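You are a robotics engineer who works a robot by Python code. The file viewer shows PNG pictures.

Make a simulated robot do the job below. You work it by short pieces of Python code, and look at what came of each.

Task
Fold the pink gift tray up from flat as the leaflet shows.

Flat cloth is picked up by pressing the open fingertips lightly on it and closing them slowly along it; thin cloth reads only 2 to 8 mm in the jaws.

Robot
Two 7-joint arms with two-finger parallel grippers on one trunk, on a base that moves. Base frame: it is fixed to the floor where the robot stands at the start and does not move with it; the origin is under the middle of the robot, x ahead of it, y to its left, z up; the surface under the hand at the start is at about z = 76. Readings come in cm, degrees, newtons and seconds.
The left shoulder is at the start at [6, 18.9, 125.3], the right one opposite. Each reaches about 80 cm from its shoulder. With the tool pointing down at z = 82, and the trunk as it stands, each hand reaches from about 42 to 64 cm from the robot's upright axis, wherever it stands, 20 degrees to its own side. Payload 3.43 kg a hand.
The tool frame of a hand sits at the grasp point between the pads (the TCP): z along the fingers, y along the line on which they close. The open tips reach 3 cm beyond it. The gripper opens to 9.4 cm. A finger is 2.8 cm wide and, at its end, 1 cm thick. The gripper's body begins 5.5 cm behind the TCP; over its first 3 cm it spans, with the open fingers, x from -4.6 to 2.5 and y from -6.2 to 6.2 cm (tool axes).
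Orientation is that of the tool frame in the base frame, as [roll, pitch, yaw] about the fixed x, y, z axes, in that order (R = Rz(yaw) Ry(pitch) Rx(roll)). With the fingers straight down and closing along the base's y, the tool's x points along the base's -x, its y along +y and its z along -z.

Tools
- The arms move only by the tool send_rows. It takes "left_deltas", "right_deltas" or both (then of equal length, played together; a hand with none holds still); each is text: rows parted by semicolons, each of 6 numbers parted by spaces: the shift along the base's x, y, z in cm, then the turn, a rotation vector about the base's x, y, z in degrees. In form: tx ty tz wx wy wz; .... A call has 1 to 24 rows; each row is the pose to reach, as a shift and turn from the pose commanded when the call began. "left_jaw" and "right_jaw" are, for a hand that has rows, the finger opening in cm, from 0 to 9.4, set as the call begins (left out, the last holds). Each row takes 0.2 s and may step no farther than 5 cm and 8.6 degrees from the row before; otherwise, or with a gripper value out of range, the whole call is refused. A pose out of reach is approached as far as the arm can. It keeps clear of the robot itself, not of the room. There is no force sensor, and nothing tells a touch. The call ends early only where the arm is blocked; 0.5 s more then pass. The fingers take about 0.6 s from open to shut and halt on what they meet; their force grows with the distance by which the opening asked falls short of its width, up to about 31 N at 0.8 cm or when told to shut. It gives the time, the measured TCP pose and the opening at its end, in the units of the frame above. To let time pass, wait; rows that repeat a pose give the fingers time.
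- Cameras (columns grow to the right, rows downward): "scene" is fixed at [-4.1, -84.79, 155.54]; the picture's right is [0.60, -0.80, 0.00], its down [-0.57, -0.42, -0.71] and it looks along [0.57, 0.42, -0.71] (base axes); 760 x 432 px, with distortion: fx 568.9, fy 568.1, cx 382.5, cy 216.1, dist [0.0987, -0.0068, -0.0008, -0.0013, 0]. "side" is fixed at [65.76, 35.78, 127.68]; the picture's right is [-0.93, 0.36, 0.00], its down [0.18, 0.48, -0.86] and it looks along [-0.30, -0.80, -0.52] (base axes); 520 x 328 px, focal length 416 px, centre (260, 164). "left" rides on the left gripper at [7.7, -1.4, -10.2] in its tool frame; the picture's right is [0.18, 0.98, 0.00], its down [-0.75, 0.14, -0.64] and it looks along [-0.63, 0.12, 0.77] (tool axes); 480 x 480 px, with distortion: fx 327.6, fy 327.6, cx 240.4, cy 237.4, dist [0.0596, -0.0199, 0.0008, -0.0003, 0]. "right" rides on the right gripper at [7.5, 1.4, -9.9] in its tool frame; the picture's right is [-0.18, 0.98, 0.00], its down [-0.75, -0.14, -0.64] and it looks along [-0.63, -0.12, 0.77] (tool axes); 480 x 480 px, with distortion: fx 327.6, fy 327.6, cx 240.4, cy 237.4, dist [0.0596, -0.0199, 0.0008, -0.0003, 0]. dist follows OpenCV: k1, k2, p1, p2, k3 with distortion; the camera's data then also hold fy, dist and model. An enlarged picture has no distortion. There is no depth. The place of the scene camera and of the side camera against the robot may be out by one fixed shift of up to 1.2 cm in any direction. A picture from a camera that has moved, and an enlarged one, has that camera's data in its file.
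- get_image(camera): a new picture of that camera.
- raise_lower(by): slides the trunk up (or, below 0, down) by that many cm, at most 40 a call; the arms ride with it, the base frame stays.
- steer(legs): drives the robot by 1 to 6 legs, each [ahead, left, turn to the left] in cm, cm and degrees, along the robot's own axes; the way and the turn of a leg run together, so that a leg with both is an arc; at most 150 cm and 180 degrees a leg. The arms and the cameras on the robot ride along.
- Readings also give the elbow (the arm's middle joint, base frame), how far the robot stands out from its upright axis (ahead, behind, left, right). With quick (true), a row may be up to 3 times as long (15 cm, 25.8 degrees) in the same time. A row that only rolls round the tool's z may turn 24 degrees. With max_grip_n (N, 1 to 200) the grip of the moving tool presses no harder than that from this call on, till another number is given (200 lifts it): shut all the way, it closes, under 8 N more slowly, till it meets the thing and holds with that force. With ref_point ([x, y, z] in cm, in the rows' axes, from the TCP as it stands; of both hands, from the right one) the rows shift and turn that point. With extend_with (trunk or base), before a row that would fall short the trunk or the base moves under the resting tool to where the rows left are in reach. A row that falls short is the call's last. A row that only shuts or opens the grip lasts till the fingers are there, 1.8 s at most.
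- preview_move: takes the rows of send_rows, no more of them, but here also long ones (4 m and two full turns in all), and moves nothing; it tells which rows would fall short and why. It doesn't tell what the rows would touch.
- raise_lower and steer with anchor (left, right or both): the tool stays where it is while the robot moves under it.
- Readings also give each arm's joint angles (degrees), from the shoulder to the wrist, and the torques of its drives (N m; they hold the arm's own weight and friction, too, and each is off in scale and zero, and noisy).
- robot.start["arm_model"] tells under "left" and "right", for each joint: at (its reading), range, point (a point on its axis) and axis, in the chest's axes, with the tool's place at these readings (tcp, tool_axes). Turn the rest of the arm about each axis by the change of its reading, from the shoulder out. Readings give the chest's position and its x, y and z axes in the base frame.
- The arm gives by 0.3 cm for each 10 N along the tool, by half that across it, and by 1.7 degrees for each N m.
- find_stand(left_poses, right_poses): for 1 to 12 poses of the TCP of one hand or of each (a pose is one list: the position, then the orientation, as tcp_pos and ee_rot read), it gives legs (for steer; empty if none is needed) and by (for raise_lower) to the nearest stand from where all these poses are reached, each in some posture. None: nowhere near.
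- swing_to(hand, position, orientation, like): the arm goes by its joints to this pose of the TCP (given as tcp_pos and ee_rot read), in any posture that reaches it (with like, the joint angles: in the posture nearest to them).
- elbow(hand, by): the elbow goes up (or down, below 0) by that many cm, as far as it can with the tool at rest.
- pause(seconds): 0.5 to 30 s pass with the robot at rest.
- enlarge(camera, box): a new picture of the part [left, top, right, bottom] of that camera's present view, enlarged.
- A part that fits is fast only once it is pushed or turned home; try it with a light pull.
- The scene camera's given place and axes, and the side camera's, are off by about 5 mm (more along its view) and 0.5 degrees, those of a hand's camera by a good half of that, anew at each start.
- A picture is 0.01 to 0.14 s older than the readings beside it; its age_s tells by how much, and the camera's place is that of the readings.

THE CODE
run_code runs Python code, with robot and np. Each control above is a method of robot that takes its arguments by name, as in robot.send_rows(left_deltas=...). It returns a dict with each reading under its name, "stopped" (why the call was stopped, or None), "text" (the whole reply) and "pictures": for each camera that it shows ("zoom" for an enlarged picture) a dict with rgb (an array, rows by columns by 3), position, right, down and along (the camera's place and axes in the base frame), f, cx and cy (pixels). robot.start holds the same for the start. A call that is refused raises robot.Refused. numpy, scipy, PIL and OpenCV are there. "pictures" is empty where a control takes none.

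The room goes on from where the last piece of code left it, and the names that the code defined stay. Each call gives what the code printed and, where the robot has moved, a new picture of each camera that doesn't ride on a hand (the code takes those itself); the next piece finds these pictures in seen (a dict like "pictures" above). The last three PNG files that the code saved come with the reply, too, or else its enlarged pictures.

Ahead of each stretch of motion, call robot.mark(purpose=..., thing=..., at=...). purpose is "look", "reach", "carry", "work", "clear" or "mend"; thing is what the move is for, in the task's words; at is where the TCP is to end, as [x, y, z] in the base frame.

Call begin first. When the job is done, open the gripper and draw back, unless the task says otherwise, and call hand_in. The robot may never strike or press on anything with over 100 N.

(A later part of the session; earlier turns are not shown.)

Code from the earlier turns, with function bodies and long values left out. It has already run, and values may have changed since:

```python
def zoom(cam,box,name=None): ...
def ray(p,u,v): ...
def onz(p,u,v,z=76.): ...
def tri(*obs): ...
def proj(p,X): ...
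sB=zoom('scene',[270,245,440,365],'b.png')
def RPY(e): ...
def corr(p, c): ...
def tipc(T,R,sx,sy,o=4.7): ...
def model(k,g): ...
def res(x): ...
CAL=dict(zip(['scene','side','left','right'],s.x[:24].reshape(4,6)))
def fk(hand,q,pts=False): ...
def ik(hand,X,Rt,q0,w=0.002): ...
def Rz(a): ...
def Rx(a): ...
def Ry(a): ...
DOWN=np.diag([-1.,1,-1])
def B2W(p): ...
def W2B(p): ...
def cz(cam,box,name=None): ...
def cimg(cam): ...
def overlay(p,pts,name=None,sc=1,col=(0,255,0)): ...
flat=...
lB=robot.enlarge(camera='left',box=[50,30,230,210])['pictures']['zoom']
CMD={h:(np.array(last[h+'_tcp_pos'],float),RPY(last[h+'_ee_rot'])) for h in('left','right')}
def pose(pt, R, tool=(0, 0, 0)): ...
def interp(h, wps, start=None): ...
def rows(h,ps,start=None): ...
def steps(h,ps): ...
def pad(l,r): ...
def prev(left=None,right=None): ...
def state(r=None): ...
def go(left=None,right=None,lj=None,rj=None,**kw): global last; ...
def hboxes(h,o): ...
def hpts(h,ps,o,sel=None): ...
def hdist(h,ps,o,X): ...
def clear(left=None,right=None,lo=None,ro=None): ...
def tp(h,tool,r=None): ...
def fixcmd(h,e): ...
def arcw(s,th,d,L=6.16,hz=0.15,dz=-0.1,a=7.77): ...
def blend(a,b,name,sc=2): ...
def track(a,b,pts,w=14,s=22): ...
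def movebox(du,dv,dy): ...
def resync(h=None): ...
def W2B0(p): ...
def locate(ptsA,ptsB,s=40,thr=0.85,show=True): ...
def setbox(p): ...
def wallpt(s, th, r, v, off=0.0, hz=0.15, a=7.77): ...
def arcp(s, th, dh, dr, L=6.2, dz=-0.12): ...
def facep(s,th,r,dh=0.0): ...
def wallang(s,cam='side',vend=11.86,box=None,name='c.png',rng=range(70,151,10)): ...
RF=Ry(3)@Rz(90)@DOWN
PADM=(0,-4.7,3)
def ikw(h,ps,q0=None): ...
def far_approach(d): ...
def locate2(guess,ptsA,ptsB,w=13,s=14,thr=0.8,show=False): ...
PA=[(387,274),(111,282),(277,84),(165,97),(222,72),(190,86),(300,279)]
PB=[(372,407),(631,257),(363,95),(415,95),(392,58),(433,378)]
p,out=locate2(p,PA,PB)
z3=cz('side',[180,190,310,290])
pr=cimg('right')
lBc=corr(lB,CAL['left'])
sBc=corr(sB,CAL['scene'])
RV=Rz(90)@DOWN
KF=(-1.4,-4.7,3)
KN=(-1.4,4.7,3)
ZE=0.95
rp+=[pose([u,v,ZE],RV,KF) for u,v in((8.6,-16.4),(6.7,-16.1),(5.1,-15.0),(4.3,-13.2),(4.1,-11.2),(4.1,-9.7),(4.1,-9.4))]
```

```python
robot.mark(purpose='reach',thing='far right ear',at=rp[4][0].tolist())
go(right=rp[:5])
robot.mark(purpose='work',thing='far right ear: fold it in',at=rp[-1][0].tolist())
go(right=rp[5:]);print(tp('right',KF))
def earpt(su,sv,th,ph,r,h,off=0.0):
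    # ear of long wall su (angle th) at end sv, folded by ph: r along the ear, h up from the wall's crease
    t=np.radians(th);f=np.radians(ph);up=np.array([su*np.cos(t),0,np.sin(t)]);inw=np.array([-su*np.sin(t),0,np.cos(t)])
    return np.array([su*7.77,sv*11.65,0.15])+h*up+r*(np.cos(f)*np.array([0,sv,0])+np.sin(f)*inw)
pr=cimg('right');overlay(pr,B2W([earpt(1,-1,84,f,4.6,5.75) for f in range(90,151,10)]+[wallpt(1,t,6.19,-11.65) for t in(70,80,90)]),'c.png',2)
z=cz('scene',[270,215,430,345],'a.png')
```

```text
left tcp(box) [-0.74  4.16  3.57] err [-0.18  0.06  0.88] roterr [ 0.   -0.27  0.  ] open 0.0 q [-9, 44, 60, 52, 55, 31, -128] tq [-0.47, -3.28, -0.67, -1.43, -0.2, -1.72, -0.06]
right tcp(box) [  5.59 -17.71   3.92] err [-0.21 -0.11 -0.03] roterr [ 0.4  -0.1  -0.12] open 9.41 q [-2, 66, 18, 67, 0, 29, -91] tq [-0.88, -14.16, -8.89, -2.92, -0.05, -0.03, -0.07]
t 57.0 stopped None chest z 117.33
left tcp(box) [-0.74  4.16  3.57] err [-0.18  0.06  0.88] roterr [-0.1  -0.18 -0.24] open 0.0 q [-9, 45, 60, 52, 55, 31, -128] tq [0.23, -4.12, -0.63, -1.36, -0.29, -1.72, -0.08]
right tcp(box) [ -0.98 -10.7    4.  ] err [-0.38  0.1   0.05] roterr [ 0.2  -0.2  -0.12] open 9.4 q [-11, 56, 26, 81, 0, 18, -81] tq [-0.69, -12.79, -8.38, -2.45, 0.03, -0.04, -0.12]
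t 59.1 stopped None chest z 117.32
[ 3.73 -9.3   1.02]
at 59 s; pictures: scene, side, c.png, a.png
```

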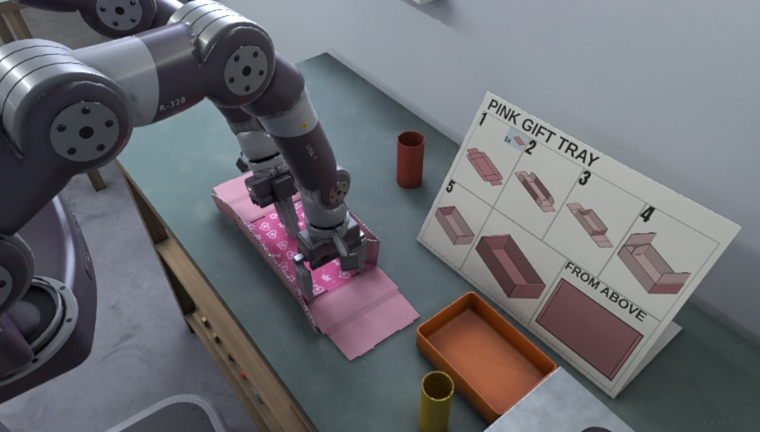

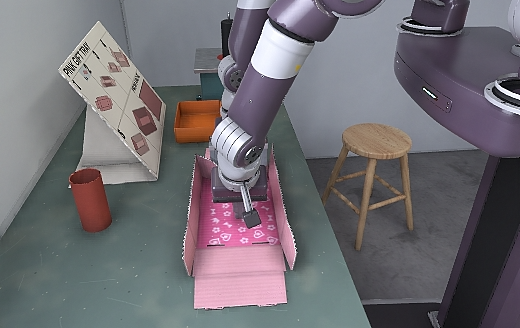

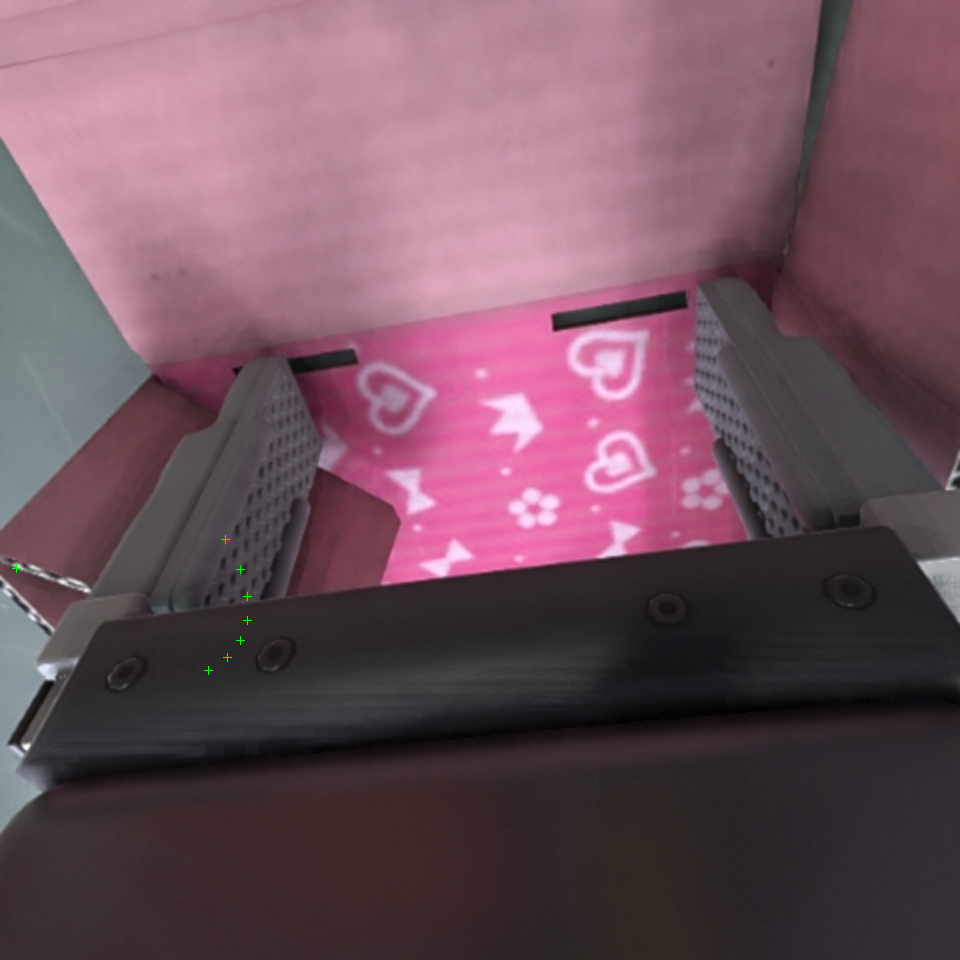

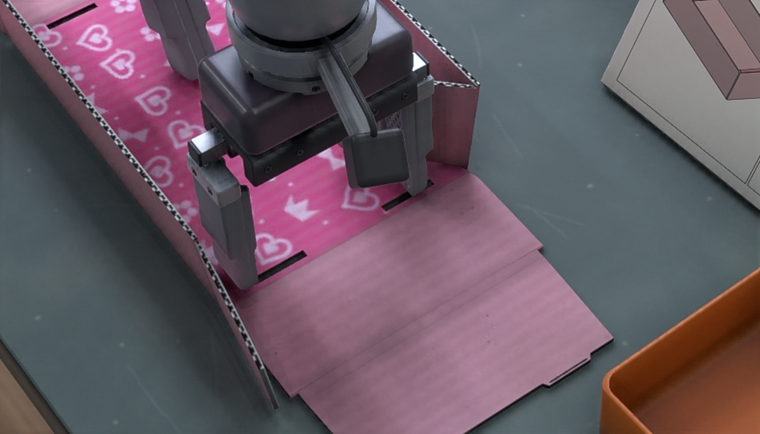

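```python
rp=[pose([u,v,ZE],RV,KN) for u,v in((-5.2,-11.0),(-5.2,-14.5),(-5.5,-18.0),(-7.2,-19.9),(-9.6,-19.9),(-10.5,-18.6),(-10.3,-17.3))]
robot.mark(purpose='reach',thing='near right ear',at=rp[-1][0].tolist())
go(right=rp);print(tp('right',KN),tp('right',KF))
pr=cimg('right');overlay(pr,B2W([earpt(1,-1,84,f,7.15,0.7) for f in range(30,101,10)]+[wallpt(1,t,6.19,-11.65) for t in(70,80,90)]),'c.png',2)
z=cz('scene',[270,215,430,345]);overlay(z,B2W([earpt(1,-1,84,f,7.15,4.45) for f in range(30,101,10)]+[wallpt(1,t,6.19,-11.65) for t in(70,80,90)]),'a.png',1);
```

```text
left tcp(box) [-0.74  4.16  3.57] err [-0.18  0.06  0.88] roterr [-0.1  -0.18 -0.24] open 0.0 q [-9, 44, 60, 52, 55, 31, -128] tq [-0.16, -4.59, -0.59, -0.72, -0.35, -1.63, 0.01]
right tcp(box) [ -5.78 -18.83   4.06] err [-0.18 -0.13  0.11] roterr [ 0.1  -0.2  -0.02] open 9.41 q [0, 49, 32, 90, 0, 8, -92] tq [-0.27, -11.01, -7.65, -1.72, -0.04, 0.09, -0.09]
t 60.9 stopped None chest z 117.32
[-10.47 -17.42   1.05] [ -1.07 -17.42   1.08]
at 61 s; pictures: scene, side, c.png, a.png
```

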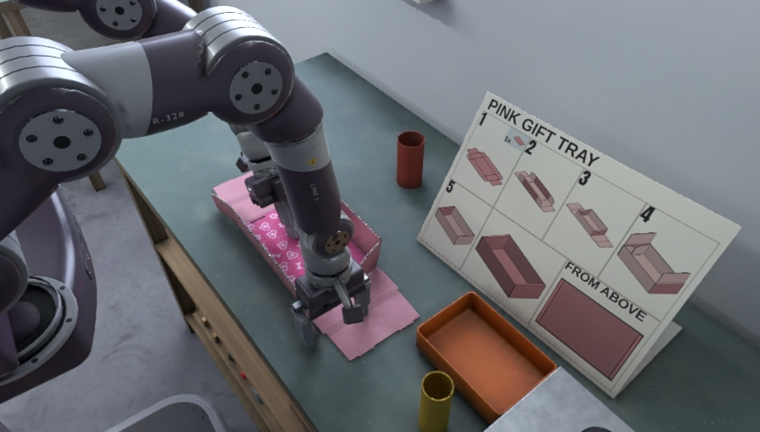

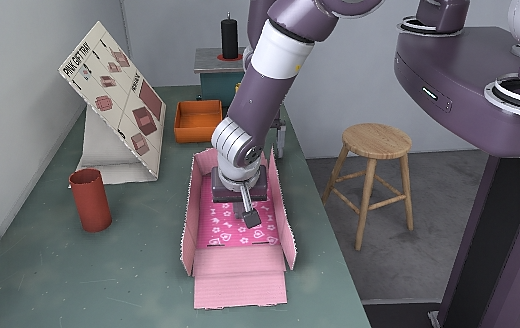

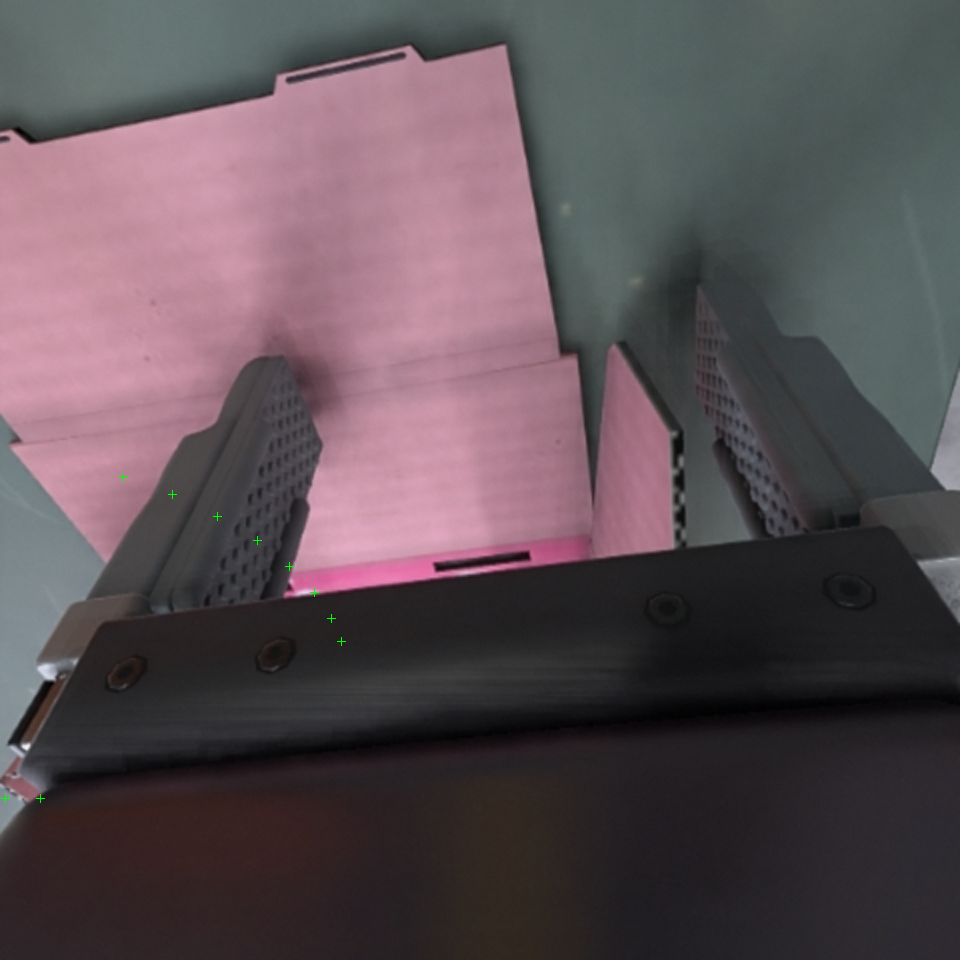

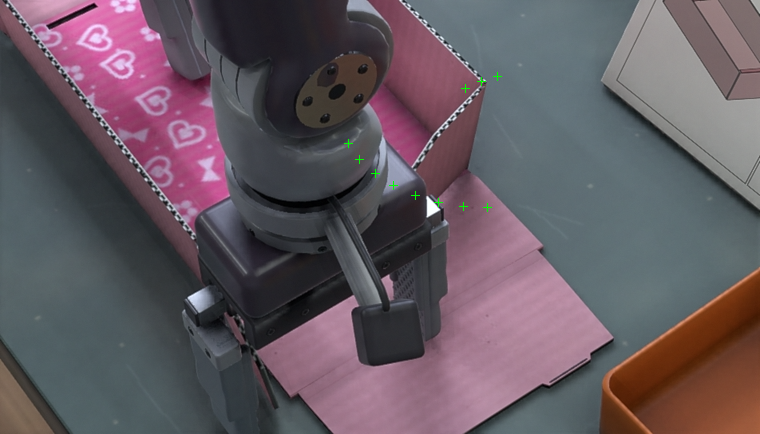

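```python
def walls(name='b.png',box=[175,190,305,290]):
    z3=cz('side',box);overlay(z3,B2W([wallpt(s,t,6.19,11.65,0) for t in range(70,101,5) for s in(-1,1)]),name,2);return z3
PB=[(372,407),(631,257),(433,378),(580,290)]
p,out=locate2(p,PA,PB);setbox(p);walls();
```

```text
fit [-1.63  0.05  2.22] med 0.009 11
at 61 s; pictures: b.png
```

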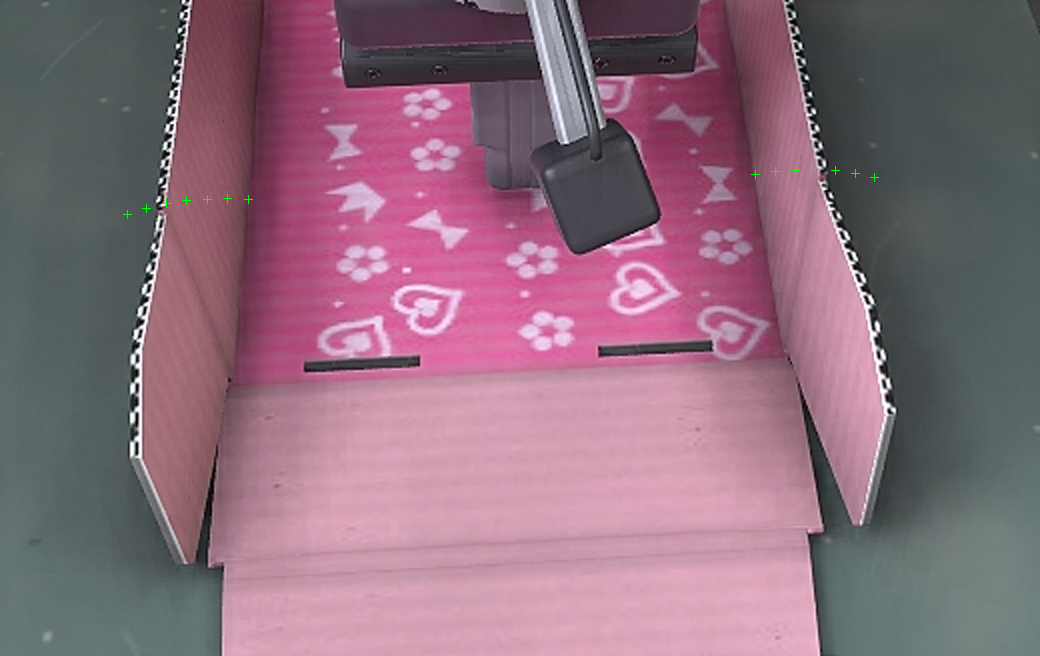

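```python
KN7=(-1.4,3.5,3)
rp=[pose([u,v,ZE],RV,KN7) for u,v in((-8.2,-17.3),(-6.3,-17.0),(-4.7,-16.2),(-3.6,-14.8),(-3.25,-13.0),(-3.25,-11.0),(-3.25,-9.4),(-3.25,-8.7))]
robot.mark(purpose='work',thing='right ears: fold them in and let the creases set',at=rp[-1][0].tolist())
go(right=rp,rj=7.0);print(tp('right',KN7))
pr=cimg('right');overlay(pr,B2W([earpt(s,-1,82,f,7.15,0.7) for f in range(110,151,10) for s in(-1,1)]),'c.png',2)
walls();z=cz('scene',[270,215,430,345],'a.png')
```

```text
left tcp(box) [-0.75  4.18  3.57] err [-0.17  0.06  0.88] roterr [-0.1  -0.18 -0.24] open 0.0 q [-9, 44, 60, 52, 55, 31, -128] tq [-0.15, -3.84, -0.49, -0.85, -0.33, -1.73, -0.03]
right tcp(box) [ -0.07 -10.17   4.05] err [-0.32 -0.07  0.1 ] roterr [ 0.1  -0.3  -0.02] open 7.01 q [-12, 57, 26, 78, 0, 20, -80] tq [-1.02, -12.95, -8.54, -2.5, 0.11, -0.06, -0.1]
t 62.9 stopped None chest z 117.32
[-3.55 -8.76  1.03]
at 63 s; pictures: scene, side, c.png, b.png, a.png
```

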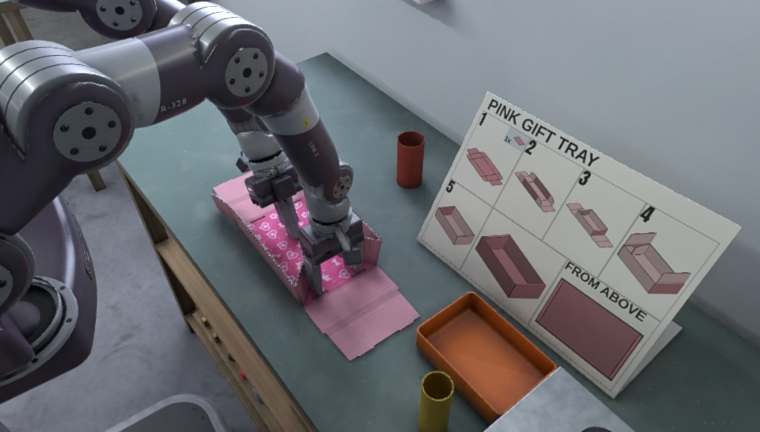

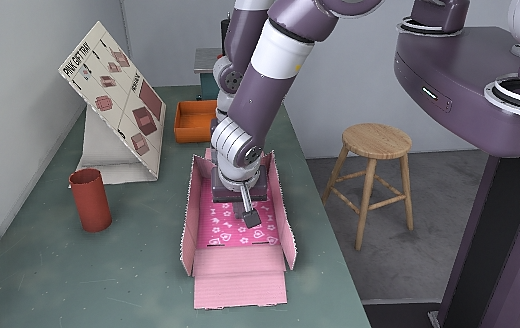

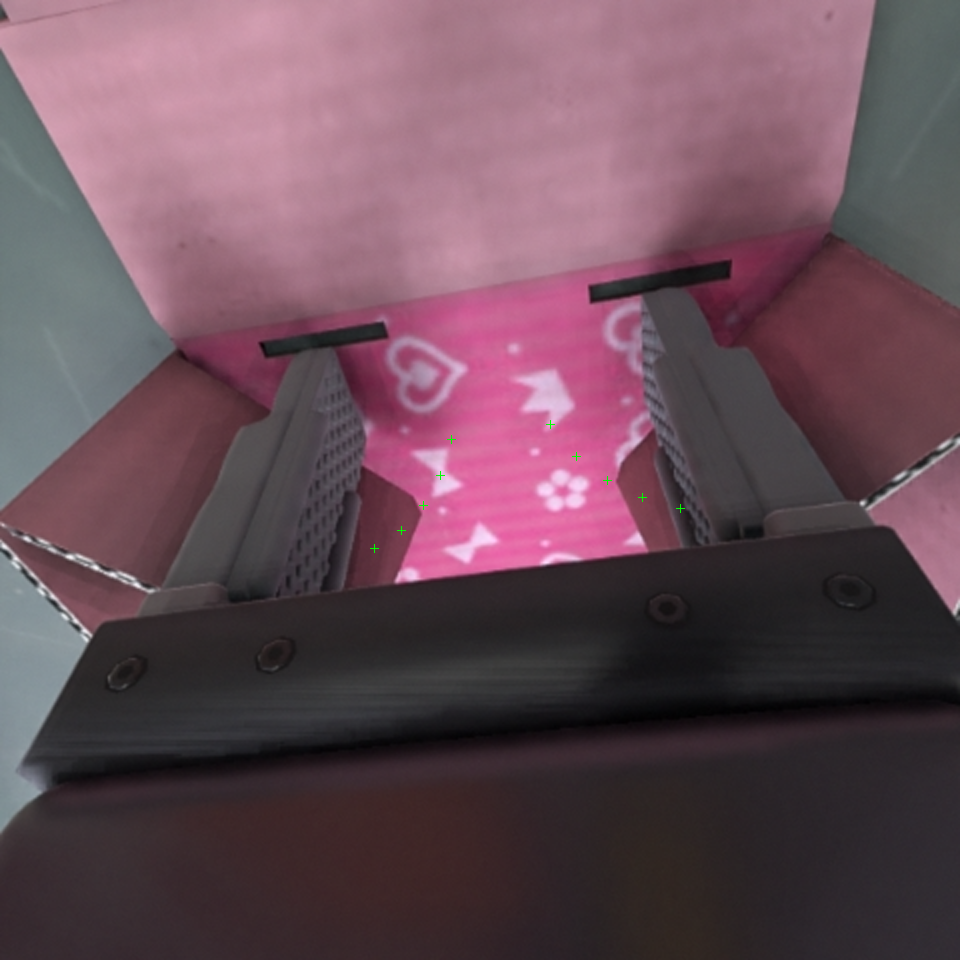

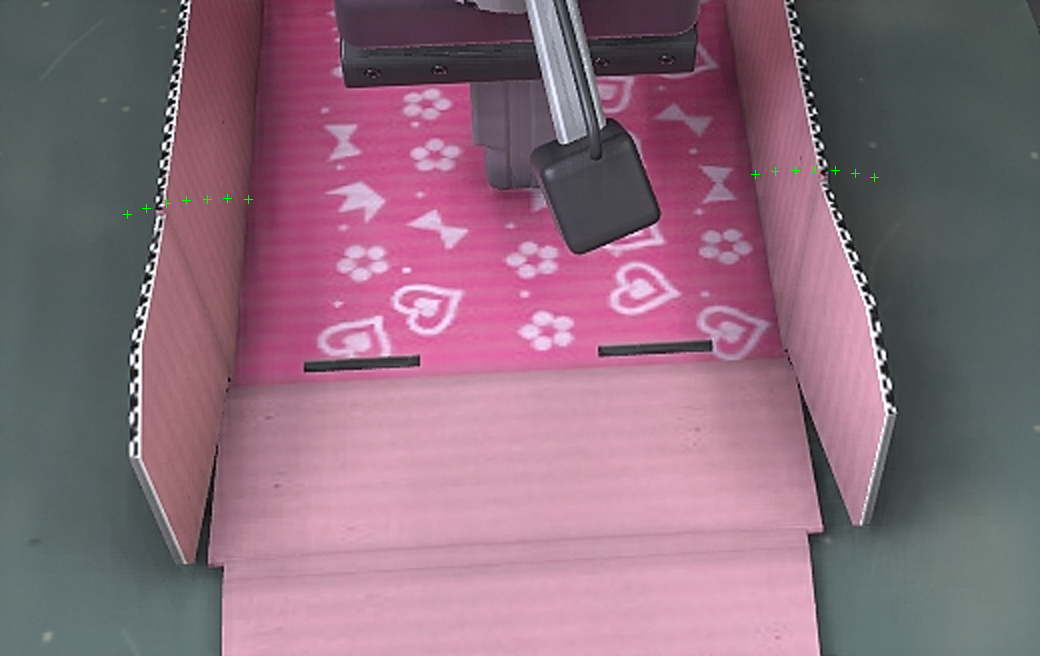

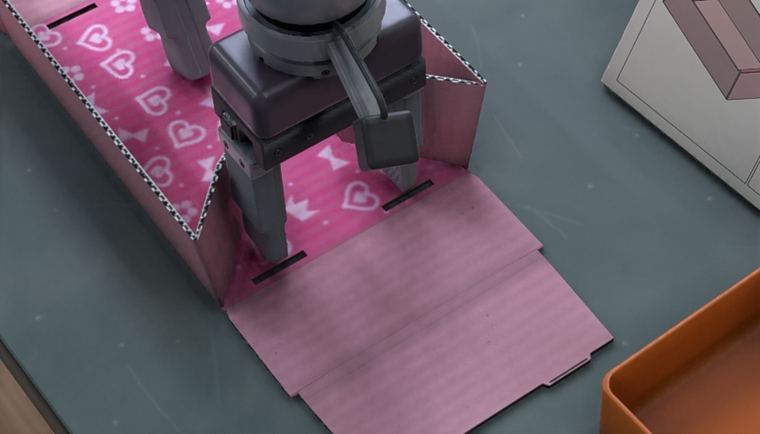

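```python
RVL=Rz(-90)@DOWN;LF=(-1.4,4.7,3);LN=(-1.4,-4.7,3)
print(tp('left',(0,0,0)),tp('left',LF))
rp=[pose([u,-8.8,z],RV,KN7) for u,z in((-3.25,0.35),(-3.4,-0.15),(-3.55,-0.5))]
l0=CMD['left']
lp=interp('left',[(1,l0),(2,(l0[0]+[0,0,1.0],l0[1])),(4,pose([0.2,6.8,9.0],Rx(-15)@RVL)),(6,pose([2.6,11.5,11.0],Rx(-5)@RVL)),(8,pose([10.5,15.2,6.8],RVL,LF)),(10,pose([10.7,16.2,2.6],RVL,LF)),(11,pose([10.6,16.2,ZE],RVL,LF))])
for x in lp: print(W2B(x[0]+x[1]@[1.4,4.7,3]),W2B(x[0]+x[1]@[1.4,5.7,3]),W2B(x[0]+x[1]@[0,6.4,0]))
print(clear(lp,rp,9.4));prev(lp,rp)
```

```text
[-0.75  4.18  3.57] [3.97 1.66 1.46]
[ 4.12  4.16 -0.62] [ 5.12  4.17 -0.62] [5.82 4.17 2.69]
[4.12 4.16 0.38] [5.12 4.17 0.38] [5.82 4.17 3.69]
[4.36 5.34 3.03] [5.36 5.35 3.03] [6.06 5.06 6.33]
[4.9  7.38 5.74] [5.9  7.38 5.74] [6.6 6.8 9. ]
[5.91 9.82 7.17] [6.91 9.82 7.17] [ 7.61  8.96 10.36]
[ 7.3  12.63  7.89] [ 8.3  12.63  7.89] [ 9.  11.5 11. ]
[ 9.19 15.72  7.58] [10.19 15.72  7.58] [10.89 14.45 10.63]
[10.5 18.   6.8] [11.5 18.   6.8] [12.2 16.6  9.8]
[10.65 18.69  4.92] [11.65 18.69  4.92] [12.35 17.29  7.92]
[10.7 19.   2.6] [11.7 19.   2.6] [12.4 17.6  5.6]
[10.6  19.    0.95] [11.6  19.    0.95] [12.3  17.6   3.95]
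[ 7.83  7.67  7.97  9.23 10.45 12.17 14.51 15.8  16.49 16.8  16.8 ]
L steps (np.float64(3.53), np.float64(5.01)) 11
R steps (np.float64(0.61), np.float64(0.0)) 11
every row is in reach
at 63 s; pictures: scene, side
```

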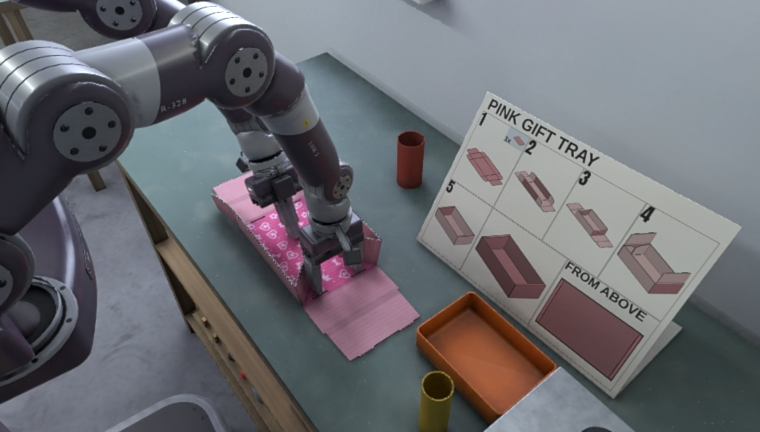

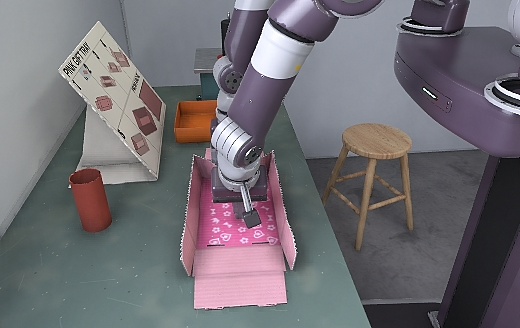

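```python
robot.mark(purpose='work',thing='tray floor: right hand takes over the hold, left lets go',at=rp[-1][0].tolist())
go([l0,(l0[0]+[0,0,0.5],l0[1]),(l0[0]+[0,0,1.6],l0[1])],rp)
lp=interp('left',[(2,pose([0.2,6.8,9.0],Rx(-15)@RVL)),(4,pose([2.6,11.5,11.0],Rx(-5)@RVL)),(6,pose([10.7,15.2,7.0],RVL,LF)),(8,pose([10.9,16.2,2.6],RVL,LF)),(9,pose([10.8,16.2,ZE],RVL,LF))])
robot.mark(purpose='reach',thing='far left ear',at=lp[-1][0].tolist())
go(lp,lj=9.4);print(tp('left',LF))
PA=[(387,274),(111,282),(300,279),(170,284)]
p,out=locate2(p,PA,PB,show=True);setbox(p)
pl=cimg('left');overlay(pl,B2W(np.vstack([flat,[earpt(1,1,79,f,7.15,0.7) for f in range(-20,21,10)]])),'c.png',2);walls();
```

```text
left tcp(box) [-0.69  4.01  4.13] err [-0.11 -0.11 -0.16] roterr [ 0.   -0.09 -0.28] open 0.0 q [-9, 43, 60, 52, 54, 31, -128] tq [0.03, -15.08, -6.65, -3.82, 0.25, 0.18, 0.0]
right tcp(box) [ -0.11 -10.26   3.26] err [-0.06 -0.06  0.76] roterr [ 0.1  -0.2  -0.02] open 6.95 q [-12, 58, 26, 77, 0, 19, -80] tq [-3.38, -4.96, -2.6, -0.76, 0.4, -0.97, -0.02]
t 64.7 stopped None chest z 117.32
left tcp(box) [ 5.94 17.69  3.82] err [-0.16  0.09 -0.13] roterr [-0.1   0.   -0.12] open 9.42 q [-1, 56, 38, 55, 0, 32, -87] tq [-0.18, -16.72, -7.28, -3.79, -0.07, -0.09, 0.06]
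right tcp(box) [ -0.11 -10.25   3.26] err [-0.06 -0.05  0.76] roterr [-0.   -0.1  -0.02] open 6.95 q [-12, 58, 26, 77, 0, 19, -80] tq [-2.85, -4.12, -3.01, -1.57, 0.35, -0.8, -0.08]
t 67.0 stopped None chest z 117.24
[10.63 16.28  0.82]
side [-7.08 25.39] [-0.    0.02] 0.98
side [ 7.07 25.36] [-0.    0.01] 0.97
side [-2.6  25.53] [0.01 0.02] 0.94
side [ 4.03 25.6 ] [-0.45  0.  ] 0.97
scene [ -7.1  -25.28] [-0.01 -0.  ] 0.98
scene [  6.98 -25.34] [-0.01  0.  ] 0.99
scene [ -4.11 -25.56] [0.37 0.01] 0.99
scene [  3.96 -25.48] [0.39 0.01] 0.99
fit [-1.63  0.06  2.22] med 0.007 8
at 67 s; pictures: scene, side, c.png, b.png
```

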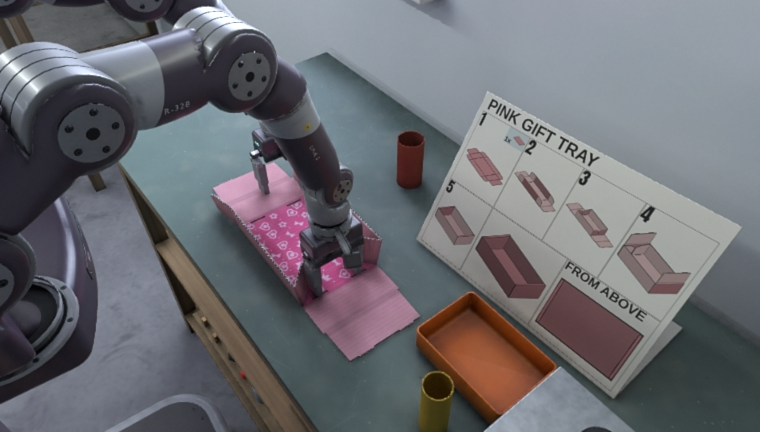

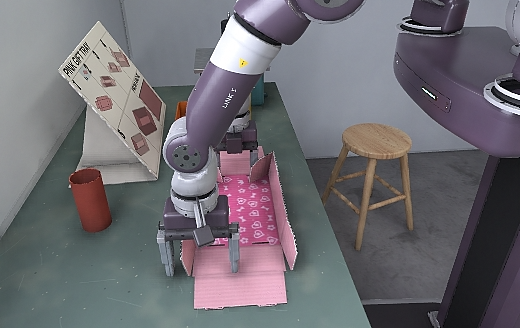

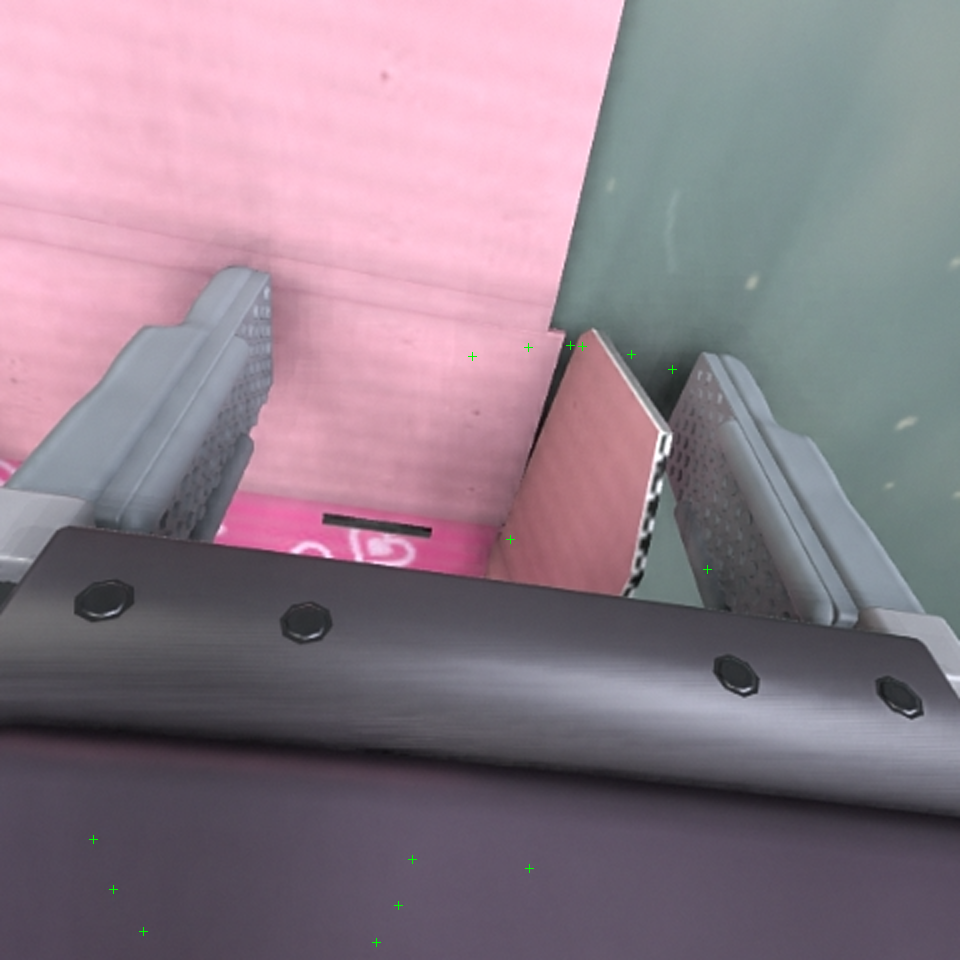

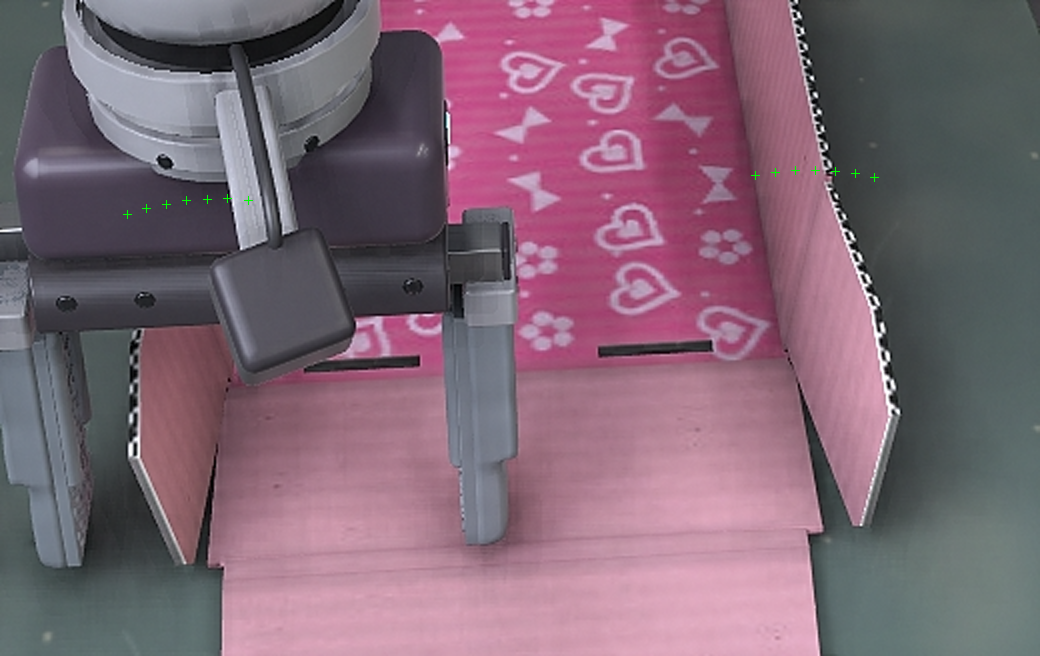

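```python
ZL=1.1
lp=[pose([u,v,ZL],RVL,LF) for u,v in((8.6,16.5),(6.7,16.2),(5.0,15.1),(4.2,13.3),(3.9,11.3),(3.9,9.8),(3.9,9.3))]
robot.mark(purpose='work',thing='far left ear: fold it in',at=lp[-1][0].tolist())
go(lp);print(tp('left',LF))
pl=cimg('left');overlay(pl,B2W([earpt(1,1,79,f,7.15,0.7) for f in range(110,151,10)]),'a.png',2)
lp=[pose([u,v,ZL],RVL,LN) for u,v in((-5.5,11.0),(-5.4,14.5),(-5.6,18.1),(-7.3,20.1),(-9.8,20.1),(-10.7,18.8),(-10.5,17.5))]
robot.mark(purpose='reach',thing='near left ear',at=lp[-1][0].tolist())
go(lp);print(tp('left',LN))
pl=cimg('left');overlay(pl,B2W([earpt(1,1,79,f,7.15,0.7) for f in range(40,91,10)]),'c.png',2)
z3=walls();overlay(z3,B2W([wallpt(s,t,6.19,11.65,0) for t in range(70,101,5) for s in(-1,1)]+[earpt(1,1,79,f,7.15,0.7) for f in range(40,91,10)]),'b.png',2);
```

```text
left tcp(box) [-0.95 10.67  3.93] err [-0.15 -0.03 -0.17] roterr [-0.   -0.1  -0.02] open 9.42 q [-12, 46, 46, 67, 0, 21, -76] tq [0.11, -15.58, -6.98, -3.25, 0.04, -0.17, -0.08]
right tcp(box) [ -0.11 -10.25   3.26] err [-0.06 -0.04  0.76] roterr [-0.   -0.1  -0.02] open 6.95 q [-12, 58, 26, 77, 0, 19, -80] tq [-2.69, -4.53, -2.82, -1.04, 0.32, -0.83, -0.11]
t 68.7 stopped None chest z 117.23
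[3.76 9.26 0.94]
left tcp(box) [-5.72 18.86  3.89] err [ 0.08 -0.04 -0.21] roterr [-0.   -0.1  -0.12] open 9.42 q [0, 37, 54, 78, 0, 11, -88] tq [0.58, -13.48, -6.26, -1.72, 0.06, -0.1, -0.01]
right tcp(box) [ -0.1  -10.25   3.26] err [-0.05 -0.04  0.76] roterr [-0.   -0.1  -0.02] open 6.95 q [-12, 58, 26, 77, 0, 19, -80] tq [-2.66, -4.43, -2.76, -1.04, 0.34, -0.83, -0.13]
t 70.6 stopped None chest z 117.23
[-10.41  17.47   0.88]
at 71 s; pictures: scene, side, a.png, c.png, b.png
```

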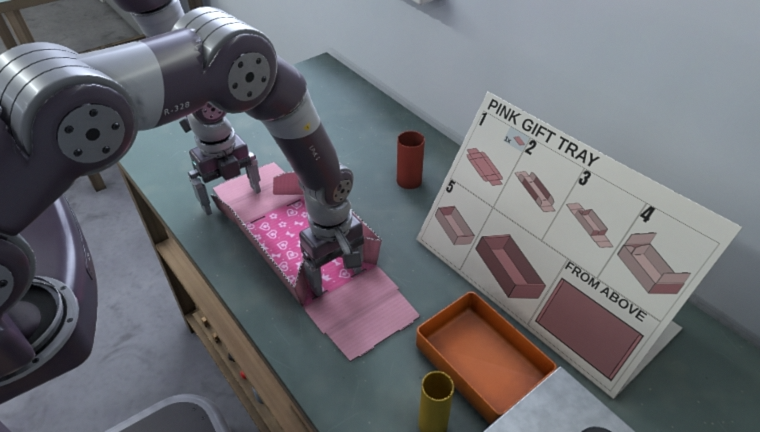

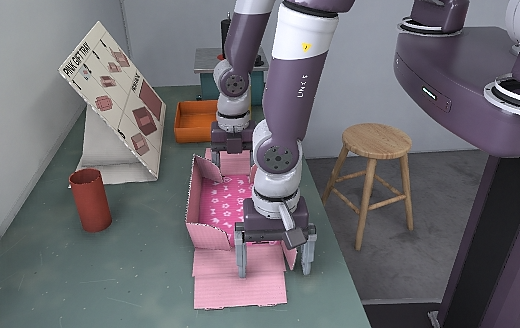

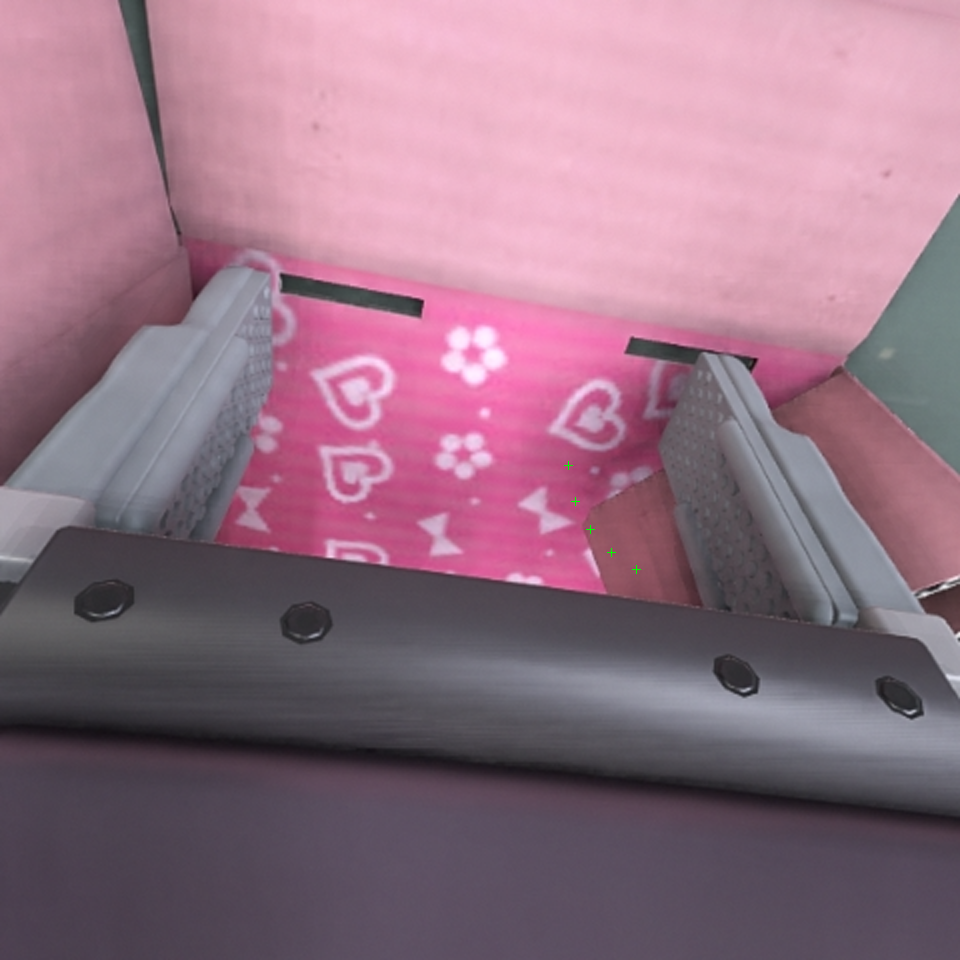

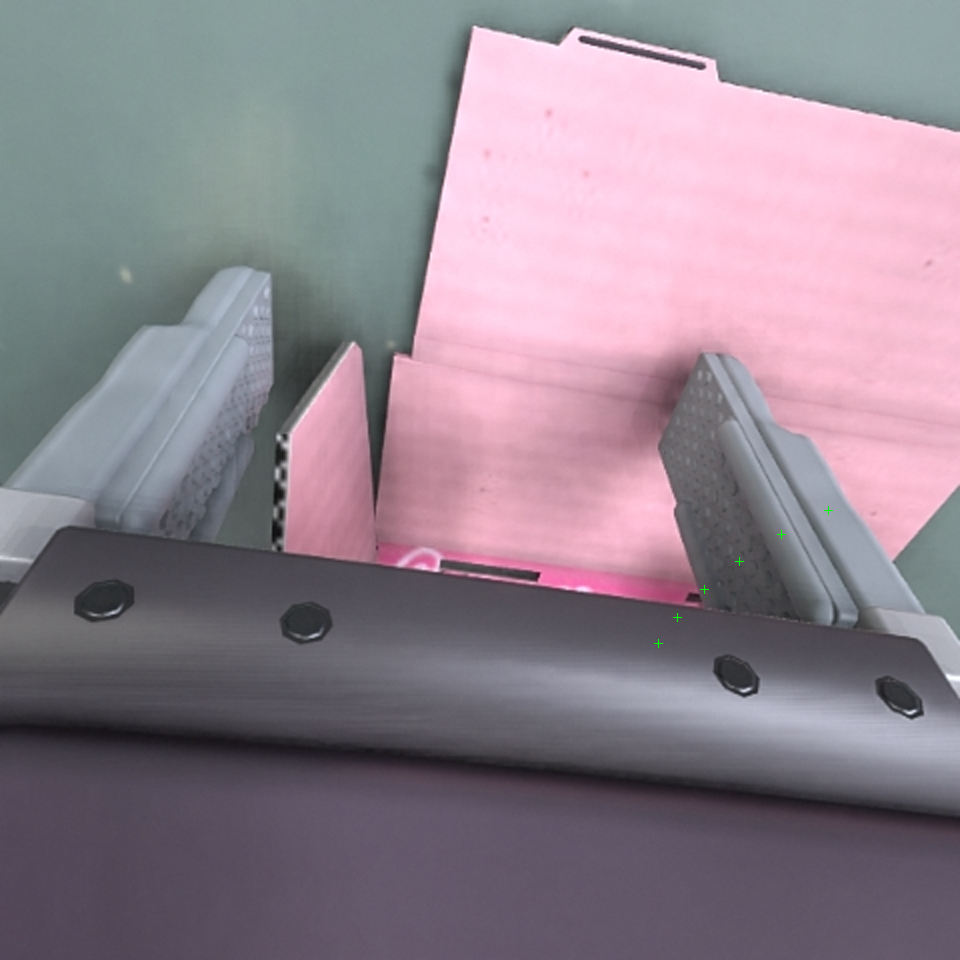

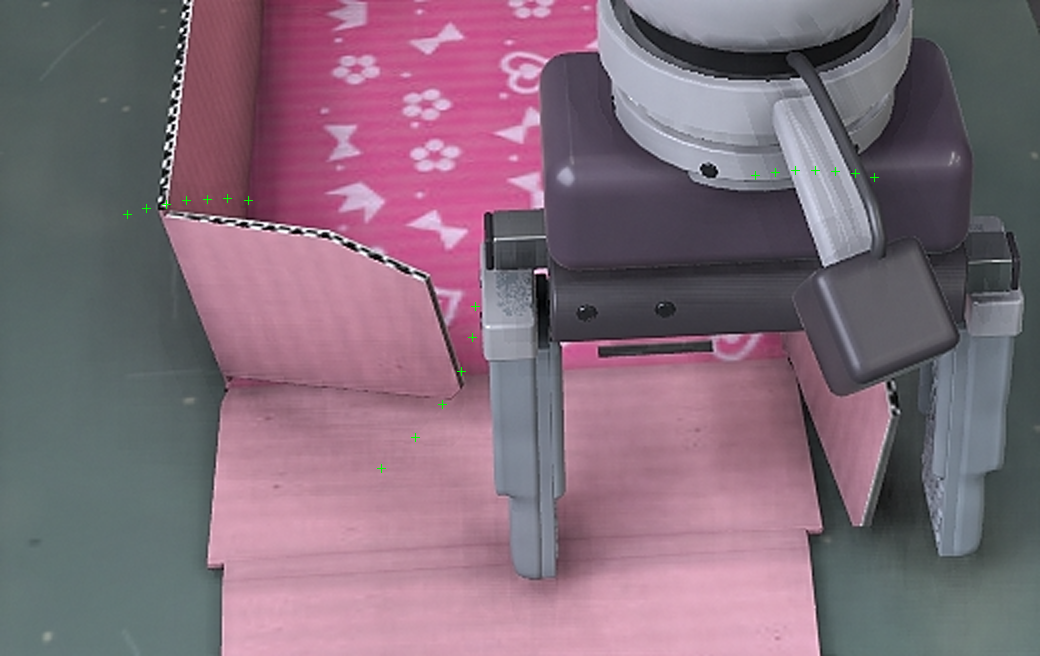

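```python
LN7=(-1.4,-3.5,3)
lp=[pose([u,v,ZL],RVL,LN7) for u,v in((-8.4,17.5),(-6.5,17.2),(-4.9,16.4),(-3.8,15.0),(-3.45,13.2),(-3.45,11.2),(-3.45,9.4),(-3.45,8.4))]
robot.mark(purpose='work',thing='left ears: fold them in and let the creases set',at=lp[-1][0].tolist())
go(lp,lj=7.0);print(tp('left',LN7))
last=robot.pause(seconds=4);state()
pl=cimg('left');overlay(pl,B2W([earpt(s,1,81,f,7.15,0.7) for f in range(110,151,10) for s in(-1,1)]),'c.png',2)
z=cz('scene',[200,150,400,330],'a.png')
```

```text
left tcp(box) [-0.22  9.61  3.98] err [-0.27 -0.19 -0.12] roterr [-0.   -0.1  -0.12] open 7.0 q [-13, 48, 44, 65, 0, 23, -75] tq [0.53, -16.02, -6.88, -3.1, 0.09, -0.24, 0.01]
right tcp(box) [ -0.11 -10.24   3.26] err [-0.05 -0.03  0.76] roterr [-0.   -0.1  -0.02] open 6.95 q [-12, 58, 26, 77, 0, 19, -80] tq [-2.5, -4.34, -2.95, -1.21, 0.25, -0.77, -0.12]
t 72.7 stopped None chest z 117.23
[-3.71  8.22  0.97]
left tcp(box) [-0.21  9.67  3.99] err [-0.26 -0.13 -0.11] roterr [-0.1  -0.1  -0.12] open 6.97 q [-13, 48, 44, 65, 0, 23, -75] tq [-0.18, -14.69, -6.97, -3.65, 0.01, -0.14, -0.04]
right tcp(box) [ -0.1  -10.24   3.26] err [-0.04 -0.03  0.76] roterr [-0.   -0.1  -0.02] open 6.95 q [-12, 58, 26, 77, 0, 19, -80] tq [-2.27, -4.59, -2.69, -0.9, 0.27, -0.8, -0.08]
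t 76.7 stopped None chest z 117.23
at 77 s; pictures: scene, side, c.png, a.png
```

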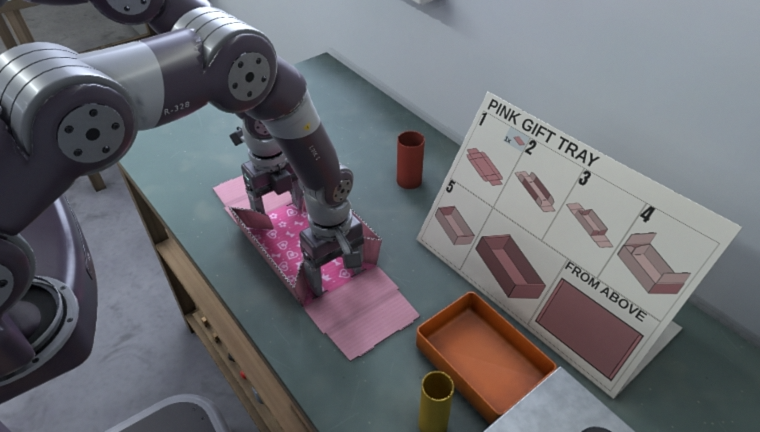

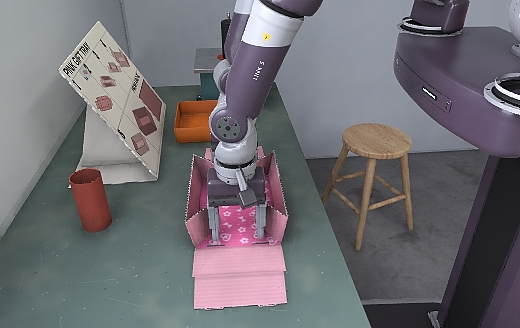

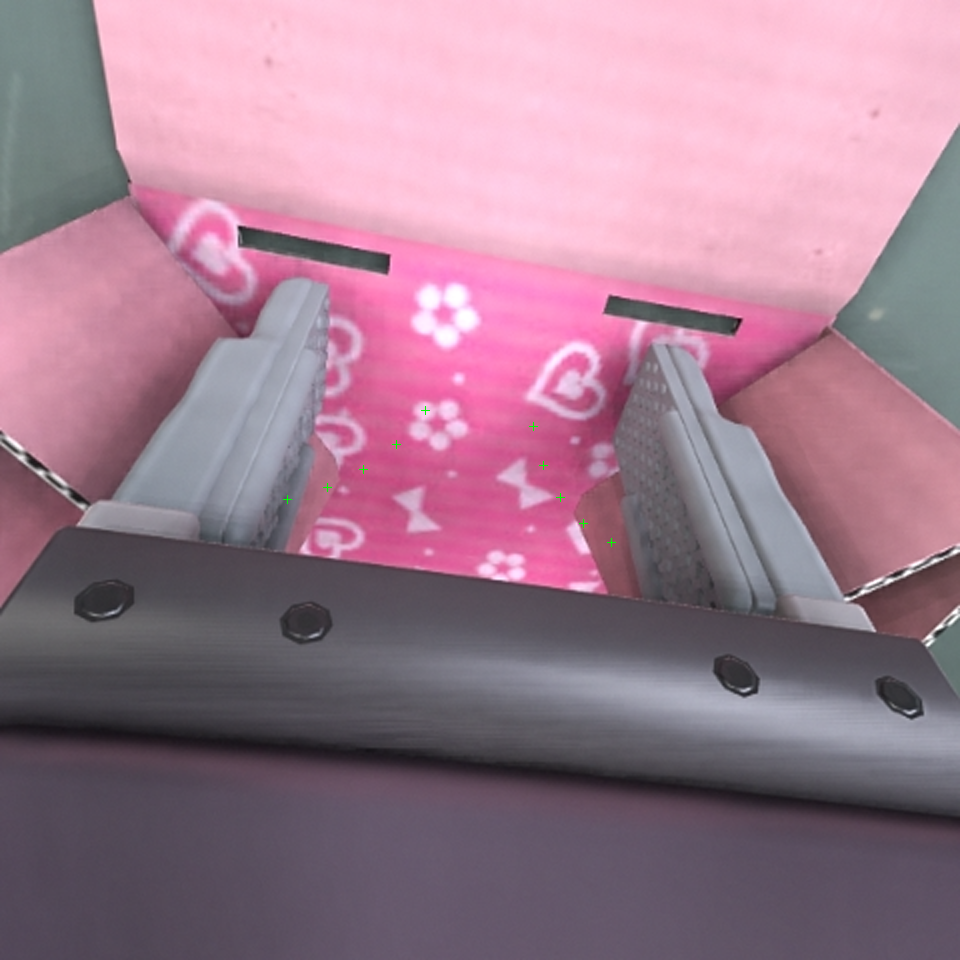

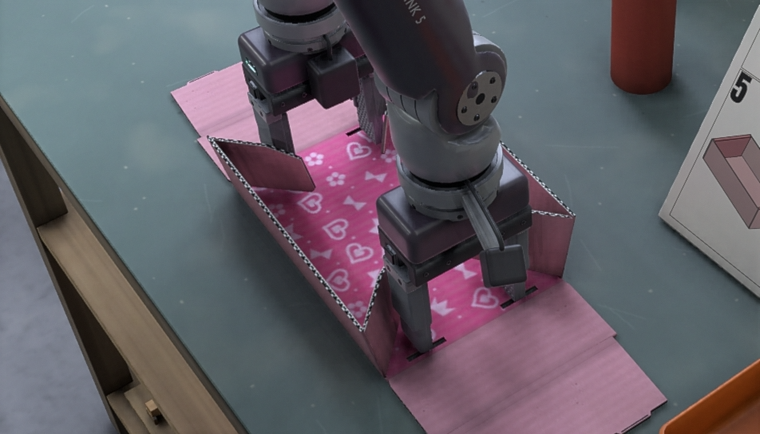

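```python
REL=Rx(-4)@DOWN;OP7=(0,3.5,3)
lp=interp('left',[(2,pose([0,13.2,4.3],RVL)),(3,pose([0,15.6,4.5],Rz(-85)@DOWN)),(6,pose([0,20.3,4.9],Rx(-1)@Rz(-60)@DOWN)),(10,pose([0,22.2,4.9],Rx(-3)@Rz(-26)@DOWN)),(14,pose([0,26.0,1.0],REL,OP7))])
robot.mark(purpose='reach',thing='left end wall: edge of its inner flap',at=lp[-1][0].tolist())
prev(lp);go(lp);print(tp('left',OP7))
endL=np.array([[u,v,0.3] for u in np.arange(-7,7.1,1) for v in(11.95,18.45,25.17)])
pl=cimg('left');overlay(pl,B2W(endL),'c.png',2)
z=cz('left',[290,110,410,230]);overlay(z,B2W(endL),'b.png',2)
z=cz('scene',[200,150,340,260]);overlay(z,B2W([earpt(s,1,81,f,7.15,4.45) for f in range(60,101,10) for s in(-1,1)]),'a.png',1);
```

```text
L steps (np.float64(2.41), np.float64(8.51)) 14
every row is in reach
left tcp(box) [-0.13 22.77  4.12] err [-0.13  0.05 -0.12] roterr [-0.1  -0.1  -0.12] open 6.98 q [8, 47, 43, 70, 12, 21, -17] tq [-0.49, -15.72, -6.63, -2.99, 0.12, -0.08, -0.01]
right tcp(box) [ -0.09 -10.22   3.26] err [-0.04 -0.01  0.76] roterr [-0.   -0.1  -0.02] open 6.95 q [-12, 58, 26, 77, 0, 19, -80] tq [-2.64, -4.25, -2.6, -1.16, 0.27, -0.74, -0.03]
t 79.9 stopped None chest z 117.23
[-0.12 26.05  0.88]
at 80 s; pictures: scene, side, c.png, b.png, a.png
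```

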